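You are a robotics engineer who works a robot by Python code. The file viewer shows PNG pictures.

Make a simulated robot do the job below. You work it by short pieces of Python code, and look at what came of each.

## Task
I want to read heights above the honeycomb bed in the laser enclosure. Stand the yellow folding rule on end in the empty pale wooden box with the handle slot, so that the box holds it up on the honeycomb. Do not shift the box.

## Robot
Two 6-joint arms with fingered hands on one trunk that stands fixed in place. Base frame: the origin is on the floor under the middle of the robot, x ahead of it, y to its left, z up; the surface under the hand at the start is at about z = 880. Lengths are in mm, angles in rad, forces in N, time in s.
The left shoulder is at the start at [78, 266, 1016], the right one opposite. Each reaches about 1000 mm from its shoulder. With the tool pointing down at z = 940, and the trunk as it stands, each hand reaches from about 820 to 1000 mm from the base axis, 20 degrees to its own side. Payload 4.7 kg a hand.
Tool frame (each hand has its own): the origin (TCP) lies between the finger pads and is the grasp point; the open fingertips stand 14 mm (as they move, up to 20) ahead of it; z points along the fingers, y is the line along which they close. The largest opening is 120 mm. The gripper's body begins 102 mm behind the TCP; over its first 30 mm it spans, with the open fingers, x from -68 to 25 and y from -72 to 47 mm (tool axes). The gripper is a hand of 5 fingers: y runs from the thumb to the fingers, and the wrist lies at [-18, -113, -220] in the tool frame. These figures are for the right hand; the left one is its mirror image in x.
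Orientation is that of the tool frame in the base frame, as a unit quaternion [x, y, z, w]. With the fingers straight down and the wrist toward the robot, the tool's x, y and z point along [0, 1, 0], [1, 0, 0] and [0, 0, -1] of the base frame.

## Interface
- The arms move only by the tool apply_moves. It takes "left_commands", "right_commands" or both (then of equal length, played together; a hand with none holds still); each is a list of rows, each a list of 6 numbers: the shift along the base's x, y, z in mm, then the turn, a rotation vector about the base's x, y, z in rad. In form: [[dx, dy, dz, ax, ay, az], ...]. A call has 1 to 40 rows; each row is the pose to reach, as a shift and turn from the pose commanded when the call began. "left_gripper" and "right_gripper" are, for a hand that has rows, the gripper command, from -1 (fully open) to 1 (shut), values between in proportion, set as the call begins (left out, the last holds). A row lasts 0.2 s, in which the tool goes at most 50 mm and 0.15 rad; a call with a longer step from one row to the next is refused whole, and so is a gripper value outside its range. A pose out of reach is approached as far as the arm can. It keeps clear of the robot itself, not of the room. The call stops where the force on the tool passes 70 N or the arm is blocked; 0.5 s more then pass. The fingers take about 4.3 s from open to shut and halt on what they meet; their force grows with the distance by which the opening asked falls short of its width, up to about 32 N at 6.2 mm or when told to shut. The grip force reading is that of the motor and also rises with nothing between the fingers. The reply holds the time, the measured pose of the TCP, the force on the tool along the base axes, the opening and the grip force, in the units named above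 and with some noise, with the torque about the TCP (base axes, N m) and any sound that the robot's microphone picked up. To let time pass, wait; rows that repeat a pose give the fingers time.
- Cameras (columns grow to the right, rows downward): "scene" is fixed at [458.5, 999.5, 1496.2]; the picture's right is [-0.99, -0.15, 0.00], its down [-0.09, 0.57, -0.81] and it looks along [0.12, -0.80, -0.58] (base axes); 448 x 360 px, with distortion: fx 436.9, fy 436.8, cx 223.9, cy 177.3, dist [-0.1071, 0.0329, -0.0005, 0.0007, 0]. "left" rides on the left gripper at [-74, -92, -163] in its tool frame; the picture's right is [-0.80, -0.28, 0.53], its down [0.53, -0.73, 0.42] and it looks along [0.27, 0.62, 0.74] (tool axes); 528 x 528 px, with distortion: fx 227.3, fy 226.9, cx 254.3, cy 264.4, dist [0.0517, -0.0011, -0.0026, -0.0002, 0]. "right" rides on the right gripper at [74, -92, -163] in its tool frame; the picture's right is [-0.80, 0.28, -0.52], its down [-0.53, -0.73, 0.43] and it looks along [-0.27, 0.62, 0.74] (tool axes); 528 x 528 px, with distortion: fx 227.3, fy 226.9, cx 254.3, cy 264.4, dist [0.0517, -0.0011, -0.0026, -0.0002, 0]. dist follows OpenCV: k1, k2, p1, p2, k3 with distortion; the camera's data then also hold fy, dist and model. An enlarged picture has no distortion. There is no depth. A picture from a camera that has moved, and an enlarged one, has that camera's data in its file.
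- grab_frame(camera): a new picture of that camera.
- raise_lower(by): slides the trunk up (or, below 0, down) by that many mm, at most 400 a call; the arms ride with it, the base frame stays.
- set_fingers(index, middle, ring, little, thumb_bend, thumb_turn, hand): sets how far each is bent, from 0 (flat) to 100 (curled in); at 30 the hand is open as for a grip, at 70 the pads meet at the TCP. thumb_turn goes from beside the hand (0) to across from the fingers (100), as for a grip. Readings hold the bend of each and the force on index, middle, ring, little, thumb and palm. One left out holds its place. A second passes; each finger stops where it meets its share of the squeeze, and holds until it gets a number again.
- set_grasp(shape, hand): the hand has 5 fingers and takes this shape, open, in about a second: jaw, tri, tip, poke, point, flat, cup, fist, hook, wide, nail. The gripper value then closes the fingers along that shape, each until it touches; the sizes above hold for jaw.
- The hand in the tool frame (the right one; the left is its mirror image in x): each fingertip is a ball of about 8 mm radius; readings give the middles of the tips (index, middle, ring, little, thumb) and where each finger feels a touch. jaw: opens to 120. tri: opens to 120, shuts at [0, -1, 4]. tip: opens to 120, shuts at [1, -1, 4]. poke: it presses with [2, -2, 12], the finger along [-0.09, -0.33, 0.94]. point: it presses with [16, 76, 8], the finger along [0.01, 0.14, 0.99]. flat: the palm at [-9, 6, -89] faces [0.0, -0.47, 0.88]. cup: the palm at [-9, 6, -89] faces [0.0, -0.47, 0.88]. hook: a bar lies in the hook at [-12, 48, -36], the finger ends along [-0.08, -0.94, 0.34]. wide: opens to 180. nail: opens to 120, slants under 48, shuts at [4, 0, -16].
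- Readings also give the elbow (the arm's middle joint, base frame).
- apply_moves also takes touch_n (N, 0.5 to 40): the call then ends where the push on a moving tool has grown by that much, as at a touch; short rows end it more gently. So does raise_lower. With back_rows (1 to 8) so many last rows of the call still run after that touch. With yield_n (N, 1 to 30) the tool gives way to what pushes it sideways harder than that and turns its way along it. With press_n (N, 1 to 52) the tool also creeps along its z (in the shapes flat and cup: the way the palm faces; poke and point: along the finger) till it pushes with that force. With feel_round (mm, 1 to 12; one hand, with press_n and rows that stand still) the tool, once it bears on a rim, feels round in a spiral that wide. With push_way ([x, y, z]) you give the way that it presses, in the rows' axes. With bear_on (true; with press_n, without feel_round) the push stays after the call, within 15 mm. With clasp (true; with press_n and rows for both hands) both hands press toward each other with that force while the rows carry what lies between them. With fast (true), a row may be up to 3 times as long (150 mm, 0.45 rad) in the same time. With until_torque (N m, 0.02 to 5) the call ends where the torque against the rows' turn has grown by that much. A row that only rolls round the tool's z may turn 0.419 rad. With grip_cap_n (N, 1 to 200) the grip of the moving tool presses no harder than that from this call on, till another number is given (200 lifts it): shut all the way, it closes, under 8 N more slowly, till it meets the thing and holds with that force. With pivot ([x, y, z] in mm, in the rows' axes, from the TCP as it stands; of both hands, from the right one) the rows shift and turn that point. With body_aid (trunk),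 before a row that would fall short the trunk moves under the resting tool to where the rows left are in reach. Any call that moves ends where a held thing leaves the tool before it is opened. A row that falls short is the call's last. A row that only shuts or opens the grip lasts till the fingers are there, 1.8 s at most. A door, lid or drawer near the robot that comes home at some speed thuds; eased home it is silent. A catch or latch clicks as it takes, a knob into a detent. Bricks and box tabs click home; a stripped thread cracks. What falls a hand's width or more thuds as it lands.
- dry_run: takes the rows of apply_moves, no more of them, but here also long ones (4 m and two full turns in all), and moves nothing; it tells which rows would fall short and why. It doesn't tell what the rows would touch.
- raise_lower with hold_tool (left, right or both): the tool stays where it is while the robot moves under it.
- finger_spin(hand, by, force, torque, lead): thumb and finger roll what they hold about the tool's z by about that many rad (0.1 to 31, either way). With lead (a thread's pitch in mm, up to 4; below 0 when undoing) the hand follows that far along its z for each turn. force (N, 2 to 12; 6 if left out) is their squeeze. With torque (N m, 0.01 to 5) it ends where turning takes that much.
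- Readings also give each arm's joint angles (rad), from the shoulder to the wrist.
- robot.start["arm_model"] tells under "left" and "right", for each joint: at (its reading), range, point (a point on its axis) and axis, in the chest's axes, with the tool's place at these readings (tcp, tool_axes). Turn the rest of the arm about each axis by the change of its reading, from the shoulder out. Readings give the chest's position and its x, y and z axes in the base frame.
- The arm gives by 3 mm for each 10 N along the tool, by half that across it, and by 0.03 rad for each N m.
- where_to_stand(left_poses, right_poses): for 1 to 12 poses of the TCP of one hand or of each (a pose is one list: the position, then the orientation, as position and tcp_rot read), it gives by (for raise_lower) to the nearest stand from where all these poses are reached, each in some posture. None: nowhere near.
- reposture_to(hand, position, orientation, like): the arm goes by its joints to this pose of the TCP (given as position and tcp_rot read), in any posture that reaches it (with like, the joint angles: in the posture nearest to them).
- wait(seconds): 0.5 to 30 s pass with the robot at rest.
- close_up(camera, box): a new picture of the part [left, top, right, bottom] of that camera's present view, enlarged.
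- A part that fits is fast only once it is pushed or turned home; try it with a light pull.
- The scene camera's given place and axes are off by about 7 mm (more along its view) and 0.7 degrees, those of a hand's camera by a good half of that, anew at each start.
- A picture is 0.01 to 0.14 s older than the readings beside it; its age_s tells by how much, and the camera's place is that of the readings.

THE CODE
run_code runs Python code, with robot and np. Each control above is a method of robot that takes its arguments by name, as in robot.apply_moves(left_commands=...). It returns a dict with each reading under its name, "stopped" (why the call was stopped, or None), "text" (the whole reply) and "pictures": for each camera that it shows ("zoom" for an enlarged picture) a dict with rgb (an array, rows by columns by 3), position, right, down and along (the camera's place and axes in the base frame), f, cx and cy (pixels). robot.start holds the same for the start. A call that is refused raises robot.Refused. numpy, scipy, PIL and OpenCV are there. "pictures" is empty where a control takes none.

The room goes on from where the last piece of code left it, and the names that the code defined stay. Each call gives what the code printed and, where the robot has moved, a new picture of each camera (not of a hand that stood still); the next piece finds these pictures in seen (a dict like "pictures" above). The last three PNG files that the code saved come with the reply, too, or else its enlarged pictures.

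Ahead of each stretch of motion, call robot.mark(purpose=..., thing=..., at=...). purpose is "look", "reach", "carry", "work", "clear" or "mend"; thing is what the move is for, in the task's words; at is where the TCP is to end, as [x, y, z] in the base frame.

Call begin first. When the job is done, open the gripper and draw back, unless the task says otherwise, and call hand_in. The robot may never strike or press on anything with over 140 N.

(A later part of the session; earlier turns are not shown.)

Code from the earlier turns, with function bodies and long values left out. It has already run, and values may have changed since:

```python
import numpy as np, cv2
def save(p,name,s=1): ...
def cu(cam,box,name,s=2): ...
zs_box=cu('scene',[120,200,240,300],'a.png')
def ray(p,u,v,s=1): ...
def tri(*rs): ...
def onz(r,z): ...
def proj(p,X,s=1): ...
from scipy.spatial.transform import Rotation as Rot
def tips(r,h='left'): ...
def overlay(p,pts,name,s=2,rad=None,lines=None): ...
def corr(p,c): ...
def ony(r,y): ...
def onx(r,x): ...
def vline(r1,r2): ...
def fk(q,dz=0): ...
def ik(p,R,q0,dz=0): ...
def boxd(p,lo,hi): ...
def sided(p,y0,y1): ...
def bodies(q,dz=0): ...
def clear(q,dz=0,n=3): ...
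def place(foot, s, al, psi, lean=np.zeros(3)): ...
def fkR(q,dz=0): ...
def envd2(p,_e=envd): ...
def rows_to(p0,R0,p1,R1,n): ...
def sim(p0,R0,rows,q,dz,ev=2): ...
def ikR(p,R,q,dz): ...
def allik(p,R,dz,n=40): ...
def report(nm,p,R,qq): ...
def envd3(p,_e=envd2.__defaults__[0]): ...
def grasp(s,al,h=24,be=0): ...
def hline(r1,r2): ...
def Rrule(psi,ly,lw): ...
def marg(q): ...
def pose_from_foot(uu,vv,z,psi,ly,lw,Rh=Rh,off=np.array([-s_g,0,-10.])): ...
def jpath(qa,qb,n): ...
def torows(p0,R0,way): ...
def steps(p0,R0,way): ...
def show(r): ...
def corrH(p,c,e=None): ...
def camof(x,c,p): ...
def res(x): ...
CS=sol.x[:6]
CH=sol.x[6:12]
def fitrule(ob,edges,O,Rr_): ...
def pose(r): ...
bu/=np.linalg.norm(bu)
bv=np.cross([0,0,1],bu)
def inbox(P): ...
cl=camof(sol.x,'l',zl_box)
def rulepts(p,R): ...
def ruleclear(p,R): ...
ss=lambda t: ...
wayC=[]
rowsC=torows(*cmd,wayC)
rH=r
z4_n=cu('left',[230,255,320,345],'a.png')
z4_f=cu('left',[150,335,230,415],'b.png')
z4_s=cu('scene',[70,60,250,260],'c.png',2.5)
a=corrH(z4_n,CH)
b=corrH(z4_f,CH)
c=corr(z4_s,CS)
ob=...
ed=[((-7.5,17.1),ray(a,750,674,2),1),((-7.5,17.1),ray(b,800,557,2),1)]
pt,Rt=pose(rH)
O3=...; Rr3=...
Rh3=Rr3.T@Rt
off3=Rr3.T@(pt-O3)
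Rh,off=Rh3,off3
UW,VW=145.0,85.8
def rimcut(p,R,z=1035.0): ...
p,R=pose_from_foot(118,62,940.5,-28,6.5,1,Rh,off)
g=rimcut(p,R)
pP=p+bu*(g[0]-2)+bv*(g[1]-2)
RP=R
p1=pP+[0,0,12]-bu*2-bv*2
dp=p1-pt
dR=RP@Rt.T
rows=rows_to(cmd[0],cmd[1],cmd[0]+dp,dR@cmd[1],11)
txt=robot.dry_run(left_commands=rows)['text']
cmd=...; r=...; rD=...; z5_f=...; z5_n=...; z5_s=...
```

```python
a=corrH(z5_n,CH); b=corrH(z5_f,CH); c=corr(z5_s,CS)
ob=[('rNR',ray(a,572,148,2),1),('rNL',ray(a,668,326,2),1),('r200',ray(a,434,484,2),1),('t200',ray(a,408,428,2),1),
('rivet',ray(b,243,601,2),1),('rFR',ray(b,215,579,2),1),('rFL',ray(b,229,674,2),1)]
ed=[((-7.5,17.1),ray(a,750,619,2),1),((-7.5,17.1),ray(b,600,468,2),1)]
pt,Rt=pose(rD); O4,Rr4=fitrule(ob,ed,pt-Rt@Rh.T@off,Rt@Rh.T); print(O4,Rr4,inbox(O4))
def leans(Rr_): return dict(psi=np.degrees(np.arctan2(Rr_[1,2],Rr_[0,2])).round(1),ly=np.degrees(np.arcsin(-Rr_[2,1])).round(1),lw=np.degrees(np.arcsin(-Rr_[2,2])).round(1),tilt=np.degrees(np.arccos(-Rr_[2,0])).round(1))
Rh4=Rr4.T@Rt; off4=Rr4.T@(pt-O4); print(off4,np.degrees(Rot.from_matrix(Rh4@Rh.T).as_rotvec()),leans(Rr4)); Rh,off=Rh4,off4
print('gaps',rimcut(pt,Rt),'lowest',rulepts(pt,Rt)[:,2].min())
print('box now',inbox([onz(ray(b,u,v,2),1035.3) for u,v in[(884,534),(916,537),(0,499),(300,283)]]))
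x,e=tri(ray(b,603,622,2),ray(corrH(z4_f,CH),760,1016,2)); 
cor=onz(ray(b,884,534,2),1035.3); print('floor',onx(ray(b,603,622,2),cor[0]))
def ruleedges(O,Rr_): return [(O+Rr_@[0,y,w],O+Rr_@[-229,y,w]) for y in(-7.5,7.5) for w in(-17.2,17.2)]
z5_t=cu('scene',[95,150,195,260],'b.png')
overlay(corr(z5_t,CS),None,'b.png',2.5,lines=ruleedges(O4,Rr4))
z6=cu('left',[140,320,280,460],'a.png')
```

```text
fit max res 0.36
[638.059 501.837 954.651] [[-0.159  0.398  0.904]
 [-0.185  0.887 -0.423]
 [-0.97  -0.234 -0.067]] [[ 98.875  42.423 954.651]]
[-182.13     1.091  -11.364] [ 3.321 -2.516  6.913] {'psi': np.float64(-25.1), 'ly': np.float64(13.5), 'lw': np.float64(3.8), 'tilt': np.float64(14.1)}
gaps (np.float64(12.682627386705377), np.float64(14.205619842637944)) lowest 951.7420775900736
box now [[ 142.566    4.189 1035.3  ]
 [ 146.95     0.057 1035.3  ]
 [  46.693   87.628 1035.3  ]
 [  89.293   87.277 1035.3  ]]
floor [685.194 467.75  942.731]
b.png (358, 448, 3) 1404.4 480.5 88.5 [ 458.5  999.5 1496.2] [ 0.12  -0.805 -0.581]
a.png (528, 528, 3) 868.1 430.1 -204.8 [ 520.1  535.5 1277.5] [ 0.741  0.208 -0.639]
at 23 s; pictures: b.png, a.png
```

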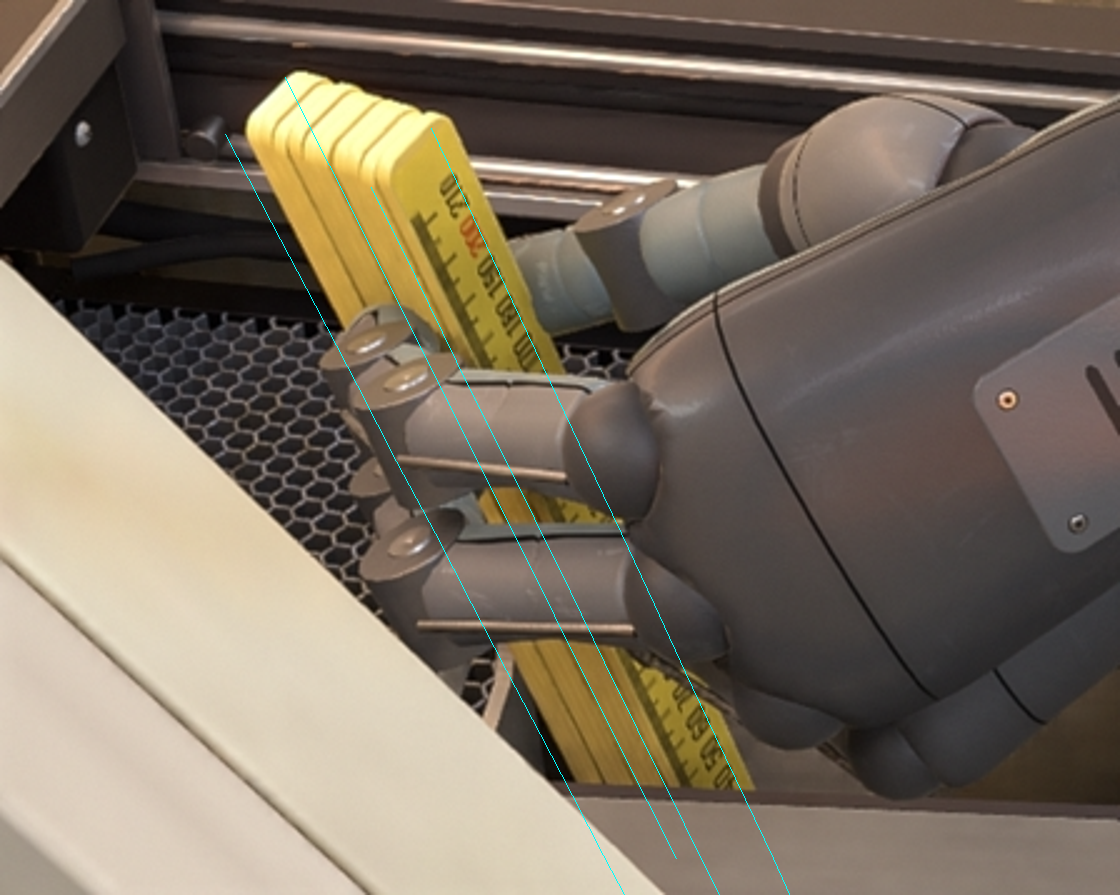

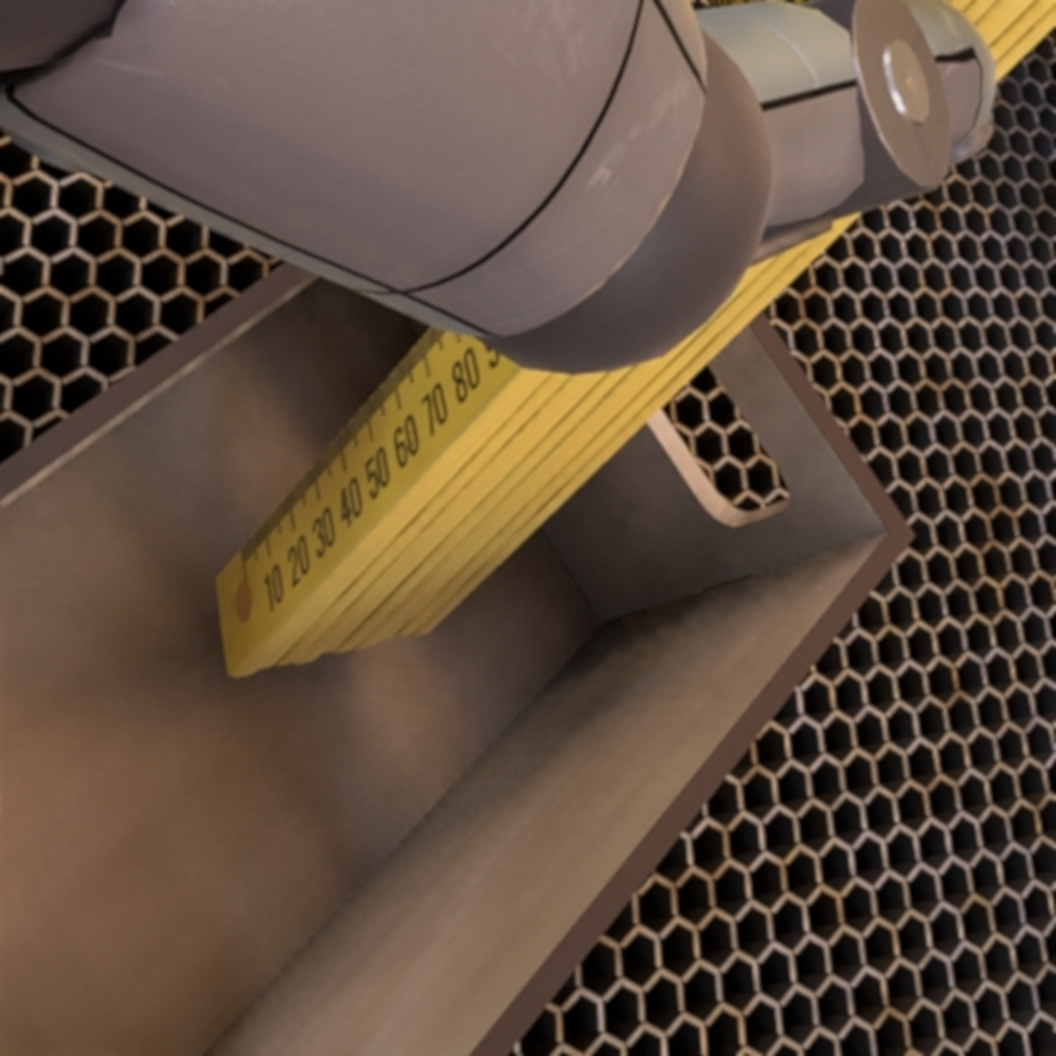

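```python
UW,VW=142.8,87.3
qD=np.array(rD['left_joint angles'])
for psi in(-25,-28,-31,-34):
  for lw in(1,2.5):
    p,R=pose_from_foot(115,60,941.5,psi,8,0,Rh,off); g=rimcut(p,R); fu,fv=115+g[0]-1.5,60+g[1]
    p,R=pose_from_foot(fu,fv,941.5,psi,4.5,lw,Rh,off)
    q,e=ik(p,R,qD); print(psi,lw,round(fu,1),round(fv,1),np.round(rimcut(p,R),1),p-pt,q.round(2),round(e,1),fk(q)[2][5].round(),clear(q,0,2))
```

```text
-25 1 116.0 60.7 [3.  5.9] [-4.684 -2.212 -8.646] [ 0.02  2.13  0.    2.01  0.76 -0.57  2.84] 0.0 [ 412.  537. 1188.] [('hand-box', 60), ('wrist-front', 83)]
-25 2.5 116.0 60.7 [0.9 7.1] [-0.358 -4.22  -8.495] [-0.03  2.2   0.    1.99  0.76 -0.52  2.89] 0.0 [ 418.  534. 1193.] [('hand-box', 61), ('wrist-front', 91)]
-28 1 115.5 60.5 [3.3 5.8] [-4.195 -2.419 -8.646] [ 0.06  2.07  0.    1.99  0.84 -0.54  2.69] 0.0 [ 413.  549. 1188.] [('hand-box', 61), ('fore-front', 82)]
-28 2.5 115.5 60.5 [1.3 7.1] [ 0.019 -4.651 -8.495] [-0.01  2.16  0.    1.97  0.82 -0.47  2.76] 0.0 [ 419.  546. 1193.] [('hand-box', 62), ('wrist-front', 91)]
-31 1 115.2 60.4 [3.6 5.7] [-3.643 -2.594 -8.646] [ 0.11  2.01  0.    1.96  0.95 -0.52  2.51] 0.0 [ 415.  561. 1188.] [('hand-box', 63), ('fore-front', 77)]
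-31 2.5 115.2 60.4 [1.6 7.1] [ 0.449 -5.043 -8.495] [ 0.01  2.12  0.    1.94  0.91 -0.43  2.63] 0.0 [ 420.  558. 1193.] [('hand-box', 63), ('fore-front', 92)]
-34 1 114.9 60.4 [3.9 5.6] [-3.029 -2.737 -8.646] [ 0.18  1.92  0.    1.93  1.08 -0.54  2.29] 0.4 [ 417.  574. 1188.] [('hand-box', 64), ('fore-front', 68)]
-34 2.5 114.9 60.4 [2.  7.1] [ 0.929 -5.397 -8.495] [ 0.02  2.1   0.    1.91  1.02 -0.38  2.47] 0.0 [ 422.  570. 1193.] [('hand-box', 64), ('fore-front', 90)]
at 23 s; pictures: none, as the robot has not moved
```

```python
pP,RP=pose_from_foot(113.8,60.5,941.5,-27,5,2,Rh,off); print(rimcut(pP,RP))
dR=RP@Rt.T; dp=pP+[0,0,4]-pt
rows=rows_to(cmd[0],cmd[1],cmd[0]+dp,dR@cmd[1],6)
rows+=[list(np.array(rows[-1])+[0,0,-1.0*k,0,0,0]) for k in range(1,10)]
sim(*cmd,rows,qD,0,5); txt=robot.dry_run(left_commands=rows)['text']; print(txt)
if txt.startswith('every'):
    robot.mark(purpose='carry',thing='yellow folding rule',at=[float(x) for x in pP])
    r=robot.apply_moves(left_commands=rows,touch_n=2.0); print(r['text'][:300]); show(r); rT=r
    print(pose(r)[0]-pP,Rot.from_matrix(pose(r)[1]@RP.T).as_rotvec())
    z7_n=cu('left',[230,255,320,345],'a.png')
    z7_f=cu('left',[140,320,280,460],'b.png')
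    z7_s=cu('scene',[95,160,235,300],'c.png',2.5)
```

```text
(np.float64(3.2593873440220023), np.float64(6.090322903818219))
4 [ 655.  541. 1127.] [ 0.03  2.13  0.    1.97  0.88 -0.51  2.71] 0.0 [('hand-box', 66), ('wrist-front', 93), ('fore-front', 95)]
9 [ 654.  541. 1122.] [ 0.02  2.12  0.    1.98  0.84 -0.52  2.73] 0.0 [('hand-box', 63), ('wrist-front', 88), ('fore-front', 90)]
14 [ 654.  541. 1117.] [ 0.02  2.12  0.    1.98  0.82 -0.52  2.75] 0.0 [('hand-box', 58), ('wrist-front', 84), ('fore-front', 85)]
every row is in reach
left fingertips at the last pose, as now bent (base frame): [[667.0, 548.0, 1125.0], [658.0, 550.0, 1106.0], [579.0, 577.0, 1120.0], [568.0, 580.0, 1109.0], [648.0, 524.0, 1118.0]]
t: 26.3
left_position: [654.1, 540.2, 1120.2]
left_tcp_rot: [0.208, 0.804, -0.15, 0.536]
left_force: [-0.6, -0.3, -0.7]
left_wrist_torque: [0.0, 0.01, 0.02]
left_finger_gap: 10.3
left_gripper_force: 32.2
left_shape: tri
left_bend: [68.0, 68.0, 100.0, 100.0, 64.0, 100.0]
left_finger forces: [11.8, 16
stopped stopped in row 15 (left hand): the force on the tool changed by as much as was asked; the commanded pose now lies on the row's line, as far along as the tool got
t 26.3
left_position [654.1, 540.2, 1120.2]
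left_tcp_rot [0.208, 0.804, -0.15, 0.536]
left_force [-0.6, -0.3, -0.7]
left_wrist_torque [0.0, 0.01, 0.02]
left_finger_gap 10.3
left_gripper_force 32.2
left_shape tri
left_bend [68.0, 68.0, 100.0, 100.0, 64.0, 100.0]
left_finger forces [11.8, 16.8, 0.0, 0.0, 28.6, 0.0]
left_fingertips [[-11.1, 12.2, 4.2], [8.2, 12.0, 3.5], [29.2, -4.9, -77.8], [43.6, -5.9, -84.3], [-1.5, -16.3, 2.8]]
left_touch [[-10.6, 6.8, 3.7], [8.9, 5.4, 3.3], None, None, [-2.0, -10.6, 2.9]]
left_joint angles [0.049, 2.093, 0.0, 1.986, 0.85, -0.545, 2.691]
left_elbow [100.1, 638.4, 1230.4]
right_position [701.0, 114.1, 1232.4]
chest position [3.9, 3.7, 1013.5]
[-0.336  1.547 -2.927] [ 0.002  0.001 -0.004]
a.png (528, 528, 3) 1335.5 142.9 55.2 [ 504.5  523.7 1252.4] [ 0.808  0.243 -0.536]
b.png (528, 528, 3) 868.1 430.1 -204.8 [ 504.5  523.7 1252.4] [ 0.808  0.243 -0.536]
c.png (358, 448, 3) 1098.8 375.0 43.7 [ 458.5  999.5 1496.2] [ 0.12  -0.805 -0.581]
at 26 s; pictures: scene, left, a.png, b.png, c.png
```

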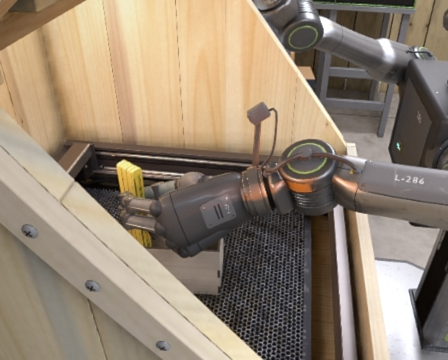

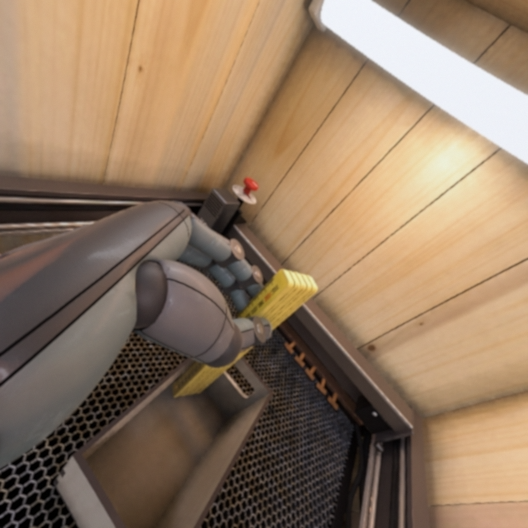

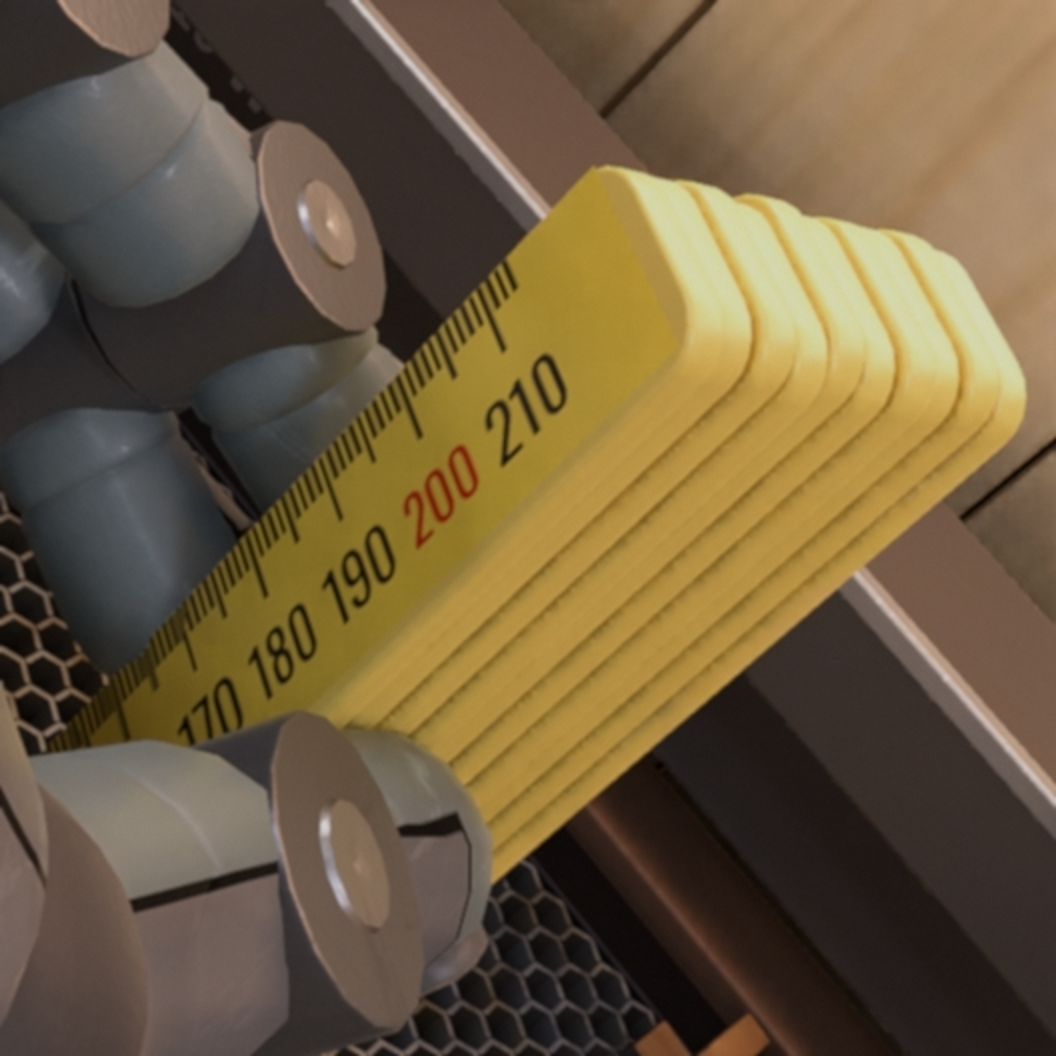

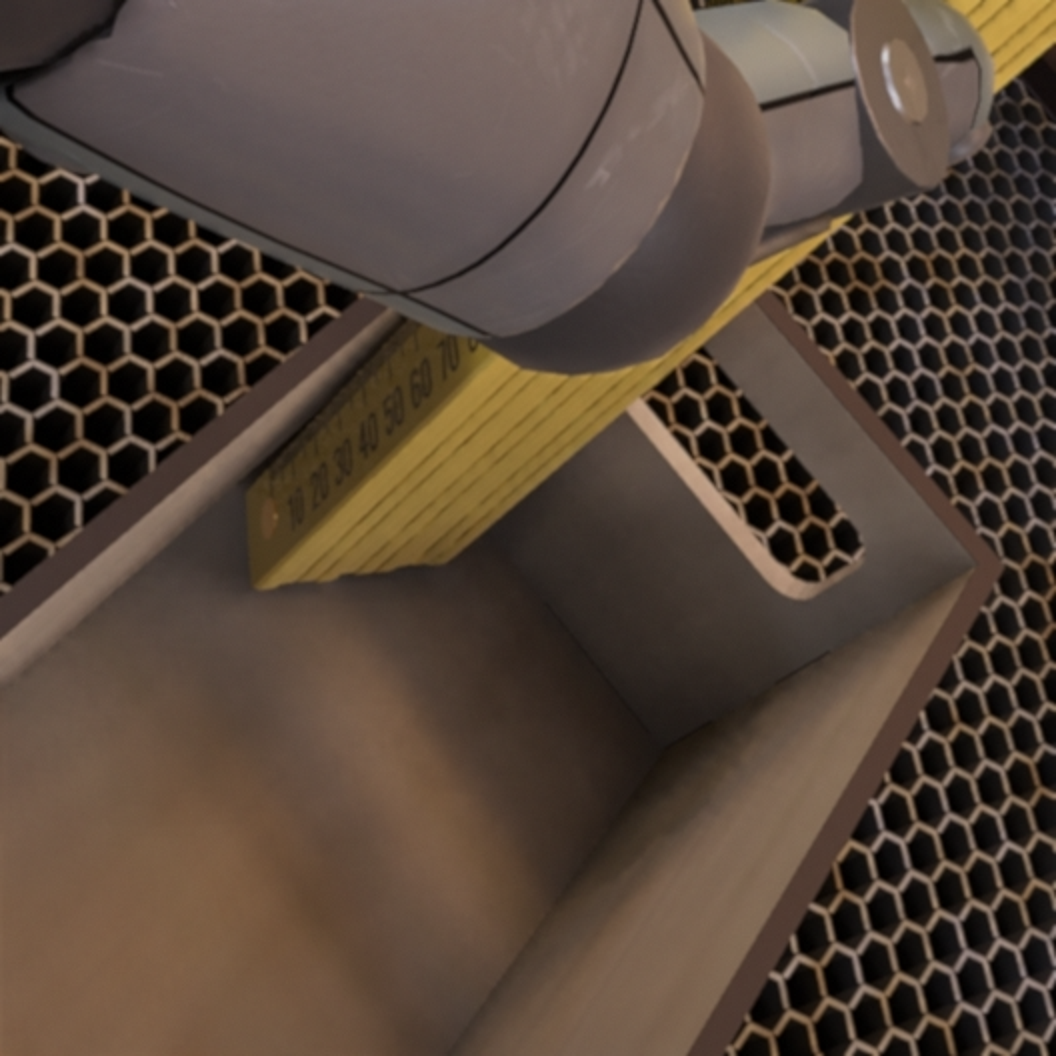

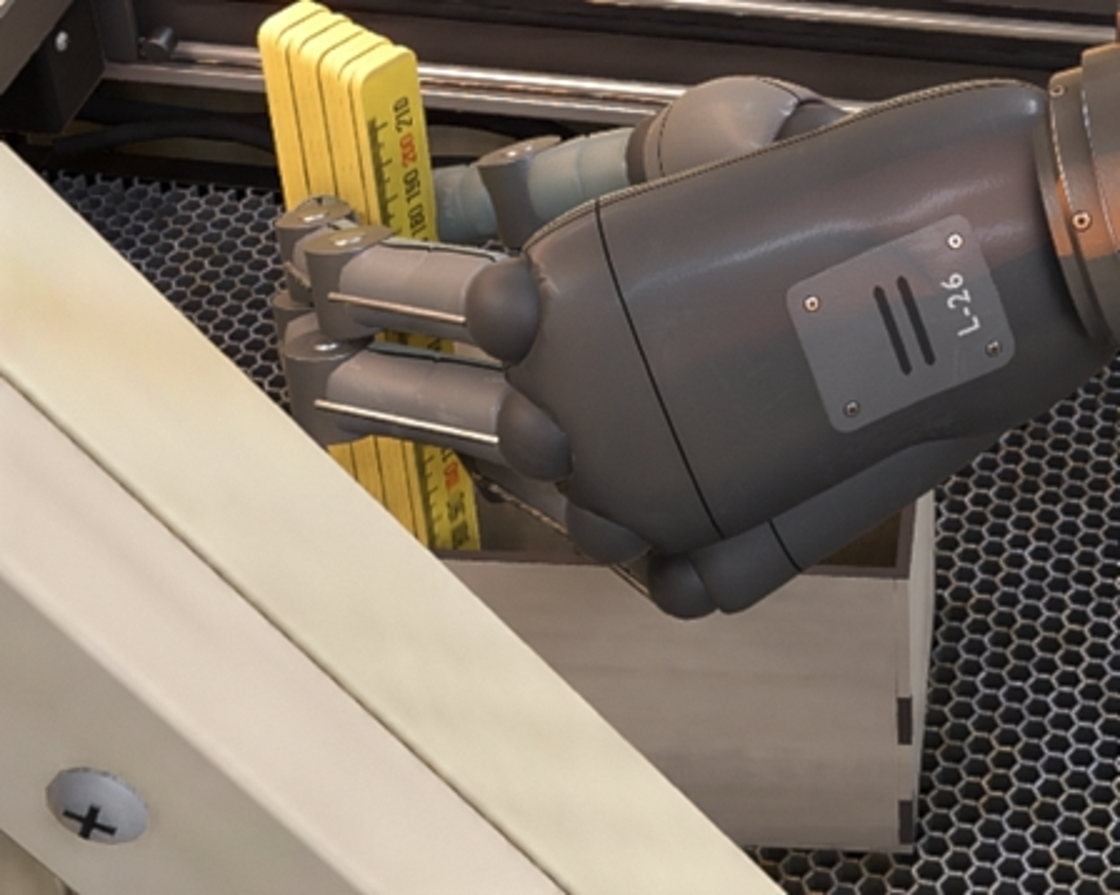

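```python
a=corrH(z7_n,CH); b=corrH(z7_f,CH); c=corr(z7_s,CS)
ob=[('rNR',ray(a,594,168,2),1),('rNL',ray(a,676,354,2),1),('r200',ray(a,441,497,2),1),('t200',ray(a,420,437,2),1),
('rivet',ray(b,270,518,2),1),('rFR',ray(b,247,490,2),1),('rFL',ray(b,253,586,2),1)]
ed=[((-7.5,17.1),ray(a,750,665,2),1),((-7.5,17.1),ray(b,560,460,2),1)]
pt,Rt=pose(rT); O5,Rr5=fitrule(ob,ed,pt-Rt@Rh.T@off,Rt@Rh.T); print(O5,inbox(O5),leans(Rr5))
O6,Rr6=fitrule(ob+[('r100',ray(c,452,472,2.5),.7),('r200',ray(c,408,151,2.5),.7)],ed,O5,Rr5); print(O6,inbox(O6),leans(Rr6))
Rh5=Rr5.T@Rt; off5=Rr5.T@(pt-O5); print(off5,np.degrees(Rot.from_matrix(Rh5@Rh.T).as_rotvec())); Rh,off=Rh5,off5
print('gaps',rimcut(pt,Rt),'lowest',rulepts(pt,Rt)[:,2].min())
print('box now',inbox([onz(ray(b,u,v,2),1035.3) for u,v in[(975,565),(1004,563),(0,639),(385,309),(757,304)]]))
print('box scene',inbox([onz(ray(c,908,579,2.5),1035.3),onz(ray(corr(zs_box,CS),730,365,2),1035.3)]))
zz=cu('scene',[120,200,240,300],'c.png')
def shift(A,B,sl):
    g=lambda p:cv2.cvtColor(np.asarray(p['rgb']).astype(np.uint8),cv2.COLOR_RGB2GRAY).astype(np.float32)[sl]
    return cv2.findTransformECC(g(A),g(B),np.eye(2,3,dtype=np.float32),cv2.MOTION_TRANSLATION)[1][:,2]
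print('box shift px',shift(zs_box,zz,np.s_[235:290,345:368]))
overlay(c,None,'c.png',2.5,lines=ruleedges(O5,Rr5))
```

```text
fit max res 0.32
[662.47  530.612 942.03 ] [[125.917  68.741 942.03 ]] {'psi': np.float64(-29.7), 'ly': np.float64(0.7), 'lw': np.float64(-0.0), 'tilt': np.float64(0.7)}
fit max res 0.47
[662.054 530.616 943.22 ] [[125.503  68.785 943.22 ]] {'psi': np.float64(-29.3), 'ly': np.float64(0.5), 'lw': np.float64(-0.3), 'tilt': np.float64(0.6)}
[-178.211    1.944  -11.988] [-2.432  1.974 -4.225]
gaps (np.float64(-2.161341879221027), np.float64(1.5599486178140438)) lowest 941.9322282062963
box now [[ 145.066    3.467 1035.3  ]
 [ 149.315   -0.057 1035.3  ]
 [  42.741   87.507 1035.3  ]
 [  99.116   87.375 1035.3  ]
 [ 145.748   51.585 1035.3  ]]
box scene [[   0.404   90.876 1035.3  ]
 [   0.046   90.76  1035.3  ]]
c.png (358, 448, 3) 1535.8 380.8 -79.8 [ 458.5  999.5 1496.2] [ 0.12  -0.805 -0.581]
box shift px [-0.469 -0.047]
at 26 s; pictures: c.png
```

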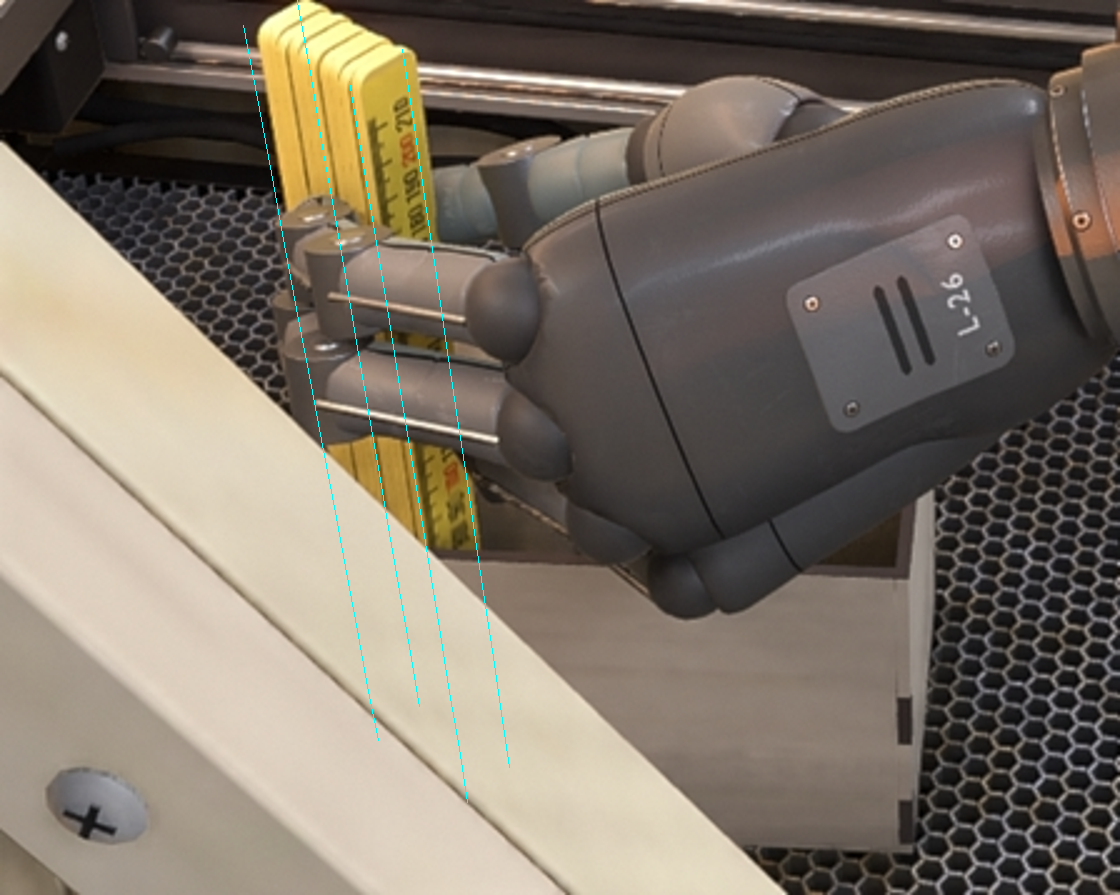

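```python
out=-Rr5[:,1].copy(); out[2]=0; out/=np.linalg.norm(out); out=out*11.0-bu*0.5
yaw=np.radians(2.5)
rows=[list(out*f+[0,0,h])+[0,0,yaw*f] for f,h in[(0.05,3.5),(0.4,5.5),(0.8,5),(1,3)]]
rows+=[list(out+[0,0,3-1.2*k])+[0,0,yaw] for k in range(1,8)]
sim(pt,Rt,rows,np.array(rT['left_joint angles']),0,4); txt=robot.dry_run(left_commands=rows)['text']; print(txt)
if txt.startswith('every'):
    robot.mark(purpose='mend',thing='yellow folding rule',at=[float(x) for x in pt+out])
    r=robot.apply_moves(left_commands=rows,touch_n=3.5); show(r); rU=r
    z8_n=cu('left',[230,255,320,345],'a.png')
    z8_f=cu('left',[140,320,280,460],'b.png')
    z8_s=cu('scene',[95,160,235,300],'c.png',2.5)
```

```text
3 [ 648.  531. 1123.] [ 0.03  2.15  0.    2.03  0.79 -0.59  2.83] 0.0 [('hand-box', 56), ('wrist-front', 85), ('fore-front', 91)]
7 [ 648.  531. 1118.] [ 0.02  2.15  0.    2.04  0.77 -0.59  2.85] 0.0 [('hand-box', 53), ('wrist-front', 81), ('fore-front', 87)]
10 [ 648.  531. 1115.] [ 0.01  2.15  0.    2.04  0.75 -0.59  2.87] 0.0 [('hand-box', 50), ('wrist-front', 78), ('fore-front', 84)]
every row is in reach
left fingertips at the last pose, as now bent (base frame): [[660.0, 538.0, 1123.0], [654.0, 541.0, 1104.0], [571.0, 564.0, 1116.0], [561.0, 567.0, 1106.0], [643.0, 515.0, 1114.0]]
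stopped stopped in row 10 (left hand): the force on the tool changed by as much as was asked; the commanded pose now lies on the row's line, as far along as the tool got
t 28.8
left_position [649.1, 529.0, 1121.0]
left_tcp_rot [0.189, 0.809, -0.137, 0.54]
left_force [2.0, 0.8, 1.1]
left_wrist_torque [0.02, -0.09, 0.02]
left_finger_gap 11.2
left_gripper_force 31.7
left_shape tri
left_bend [67.0, 68.0, 100.0, 100.0, 65.0, 100.0]
left_finger forces [10.7, 19.0, 0.0, 0.0, 29.6, 0.0]
left_fingertips [[-11.1, 12.4, 4.0], [8.9, 13.3, 4.1], [29.2, -4.9, -77.8], [43.6, -5.9, -84.3], [0.4, -15.5, 2.7]]
left_touch [[-11.1, 8.3, 3.7], [8.5, 7.6, 3.9], None, None, [-0.6, -8.4, 2.9]]
left_joint angles [0.033, 2.143, 0.0, 2.042, 0.773, -0.606, 2.843]
left_elbow [98.4, 625.8, 1246.9]
right_position [700.8, 113.8, 1232.4]
chest position [3.6, 3.3, 1013.5]
a.png (528, 528, 3) 1335.5 142.9 55.2 [ 498.1  506.1 1252.8] [ 0.795  0.282 -0.537]
b.png (528, 528, 3) 868.1 430.1 -204.8 [ 498.1  506.1 1252.8] [ 0.795  0.282 -0.537]
c.png (358, 448, 3) 1098.8 375.0 43.7 [ 458.5  999.5 1496.2] [ 0.12  -0.805 -0.581]
at 29 s; pictures: scene, left, a.png, b.png, c.png
```

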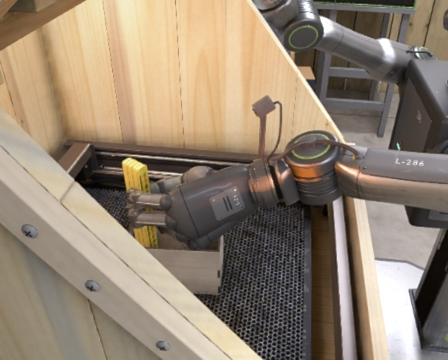

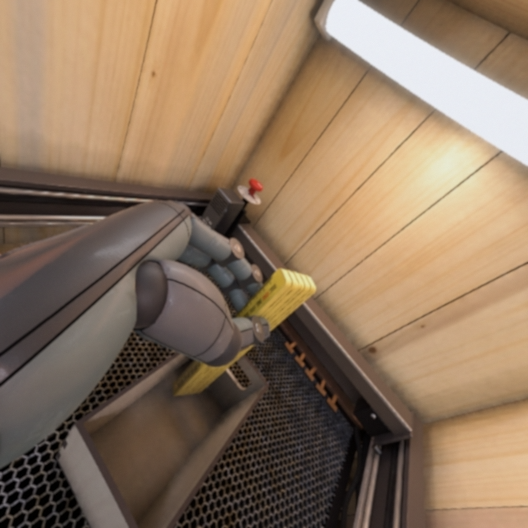

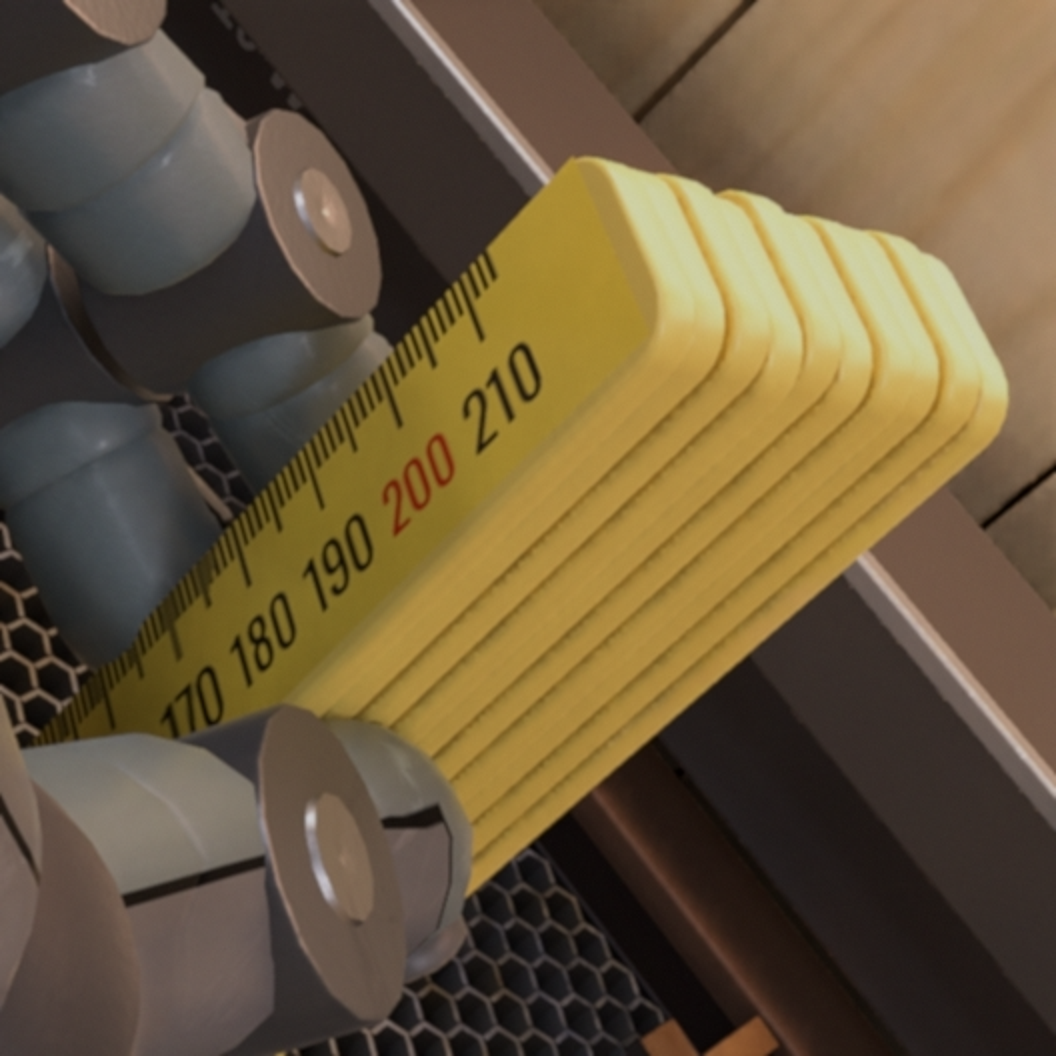

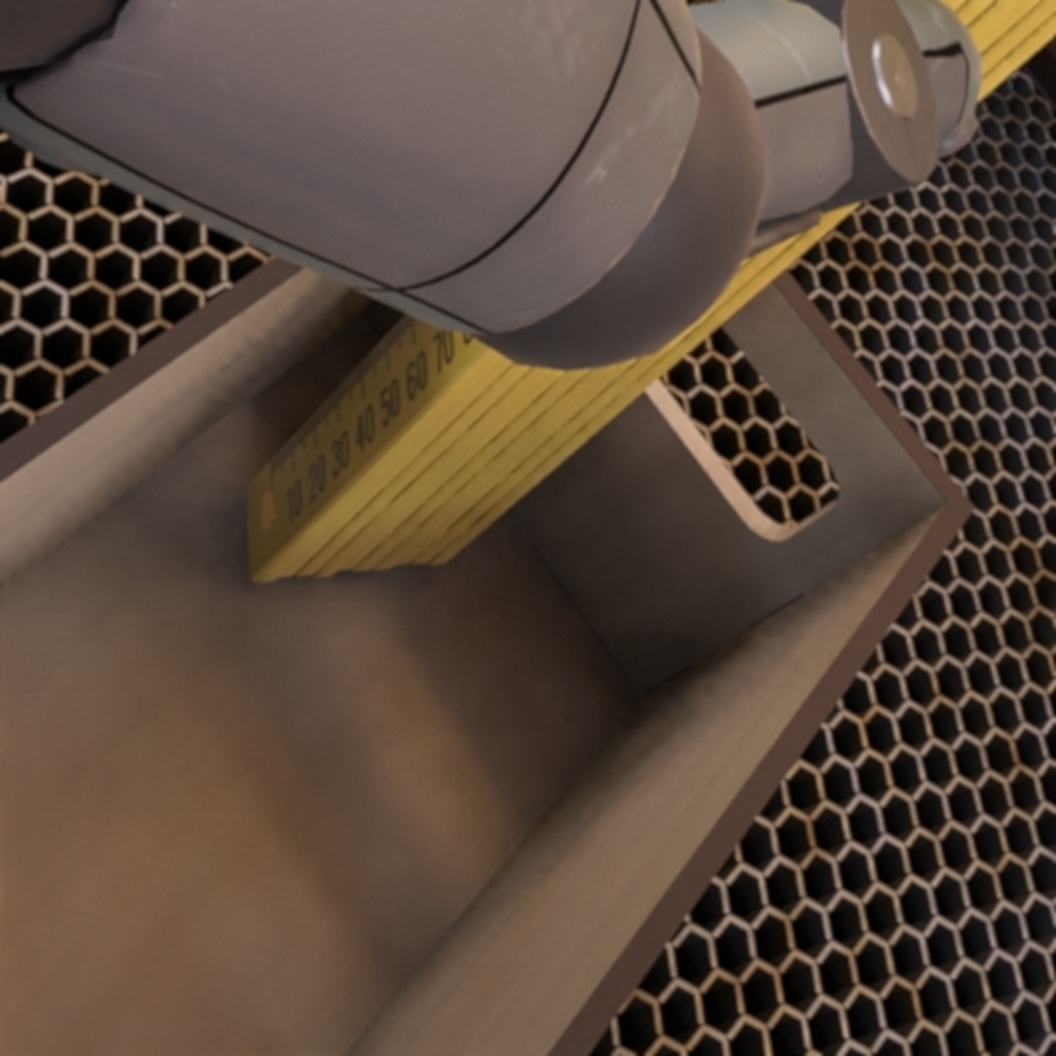

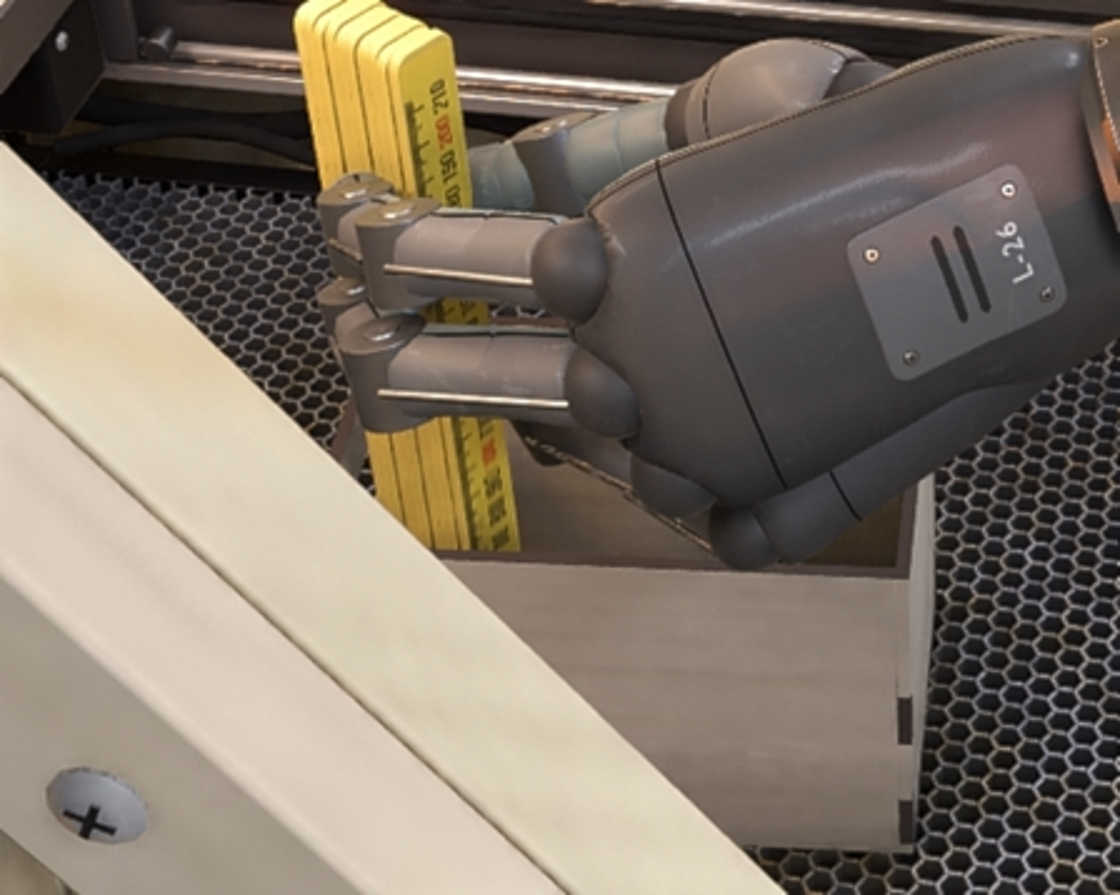

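```python
a=corrH(z8_n,CH); b=corrH(z8_f,CH); c=corr(z8_s,CS)
ob=[('rNR',ray(a,573,157,2),1),('rNL',ray(a,646,342,2),1),('r200',ray(a,418,484,2),1),('t200',ray(a,399,425,2),1),
('rivet',ray(b,269,509,2),1),('rFR',ray(b,248,483,2),1),('rFL',ray(b,250,578,2),1)]
ed=[((-7.5,17.1),ray(a,750,653,2),1),((-7.5,17.1),ray(b,560,461,2),1)]
pt,Rt=pose(rU); O7,Rr7=fitrule(ob,ed,pt-Rt@Rh.T@off,Rt@Rh.T); print(O7,inbox(O7),leans(Rr7))
Rh=Rr7.T@Rt; off=Rr7.T@(pt-O7)
B=inbox([onz(ray(b,u,v,2),1035.3) for u,v in[(944,508),(0,483),(305,268),(773,282)]]); print(B)
UW=B[[0,3],0].mean(); VW=B[[1,2],1].mean(); print('gaps',rimcut(pt,Rt))
piv=O7+Rr7[:,1]*6; yh=Rr7[:,1].copy(); yh[2]=0; yh/=np.linalg.norm(yh); axl=np.cross([0,0,1],yh)
for dg in(4,5,6,7,8):
    D=Rot.from_rotvec(axl*np.radians(dg)).as_matrix(); p=piv+D@(pt-piv); q,e=ik(p,D@Rt,np.array(rU['left_joint angles']))
    print(dg,np.round(rimcut(p,D@Rt),1),leans(D@Rr7),p-pt,q.round(2),round(e,1))
```

```text
fit max res 0.2
[655.906 520.747 941.247] [[118.443  59.547 941.247]] {'psi': np.float64(-29.5), 'ly': np.float64(0.9), 'lw': np.float64(-0.3), 'tilt': np.float64(0.9)}
[[ 142.522    3.269 1035.3  ]
 [  41.931   87.336 1035.3  ]
 [  84.755   87.139 1035.3  ]
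 [ 143.71    43.732 1035.3  ]]
gaps (np.float64(5.812583261347498), np.float64(10.2482177682202))
4 [2.  4.9] {'psi': np.float64(-29.5), 'ly': np.float64(4.9), 'lw': np.float64(-0.3), 'tilt': np.float64(4.9)} [ 6.183 10.922 -0.287] [-0.02  2.19  0.    1.97  0.89 -0.51  2.81] 0.0
5 [1.1 3.5] {'psi': np.float64(-29.5), 'ly': np.float64(5.9), 'lw': np.float64(-0.3), 'tilt': np.float64(5.9)} [ 7.726 13.647 -0.495] [-0.02  2.2   0.    1.96  0.93 -0.49  2.79] 0.0
6 [0.1 2.1] {'psi': np.float64(-29.5), 'ly': np.float64(6.9), 'lw': np.float64(-0.3), 'tilt': np.float64(6.9)} [ 9.268 16.37  -0.758] [-0.03  2.2   0.    1.94  0.97 -0.47  2.77] 0.0
7 [-0.8  0.8] {'psi': np.float64(-29.5), 'ly': np.float64(7.9), 'lw': np.float64(-0.3), 'tilt': np.float64(7.9)} [10.806 19.087 -1.076] [-0.04  2.21  0.    1.92  1.01 -0.45  2.75] 0.0
8 [-1.8 -0.6] {'psi': np.float64(-29.5), 'ly': np.float64(8.9), 'lw': np.float64(-0.3), 'tilt': np.float64(8.9)} [12.342 21.8   -1.448] [-0.05  2.22  0.    1.91  1.05 -0.44  2.72] 0.0
at 29 s; pictures: none, as the robot has not moved
```

```python
D=Rot.from_rotvec(axl*np.radians(5.8)).as_matrix(); p=piv+D@(pt-piv)+[0,0,0.5]
rows=rows_to(pt,Rt,p,D@Rt,5)
robot.mark(purpose='carry',thing='yellow folding rule',at=[float(x) for x in p])
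r=robot.apply_moves(left_commands=rows); show(r); rV=r
z9_f=cu('left',[140,320,280,460],'b.png')
z9_s=cu('scene',[95,150,235,300],'c.png',2.5)
zz=robot.close_up(camera='scene',box=[120,200,240,300])['pictures']['zoom']; print('box shift px',shift(zs_box,zz,np.s_[235:290,345:368]))
O8=piv+D@(O7-piv); Rr8=D@Rr7
overlay(corr(z9_s,CS),None,'c.png',2.5,lines=ruleedges(O8,Rr8)); overlay(corrH(z9_f,CH),None,'b.png',2,lines=ruleedges(O8,Rr8))
```

```text
stopped None
t 30.3
left_position [657.1, 545.0, 1119.6]
left_tcp_rot [0.163, 0.815, -0.176, 0.528]
left_force [-1.1, -0.7, -0.5]
left_wrist_torque [-0.05, 0.05, 0.02]
left_finger_gap 12.9
left_gripper_force 31.7
left_shape tri
left_bend [67.0, 70.0, 100.0, 100.0, 64.0, 100.0]
left_finger forces [16.1, 14.3, 0.0, 0.0, 30.3, 0.0]
left_fingertips [[-10.9, 14.0, 3.9], [17.2, 10.1, 3.5], [29.2, -4.9, -77.8], [43.6, -5.9, -84.3], [-0.7, -15.6, 2.5]]
left_touch [[-11.1, 8.7, 3.9], [16.8, 4.2, 2.4], None, None, [0.1, -10.2, 2.8]]
left_joint angles [-0.012, 2.18, 0.0, 1.948, 0.958, -0.494, 2.752]
left_elbow [105.8, 616.4, 1259.4]
right_position [700.8, 113.6, 1232.5]
chest position [3.5, 3.3, 1013.5]
b.png (528, 528, 3) 868.1 430.1 -204.8 [ 515.7  534.  1258.5] [ 0.768  0.232 -0.597]
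c.png (358, 448, 3) 1025.8 365.0 64.6 [ 458.5  999.5 1496.2] [ 0.12  -0.805 -0.581]
box shift px [-0.37   0.034]
at 30 s; pictures: scene, left, c.png, b.png
```

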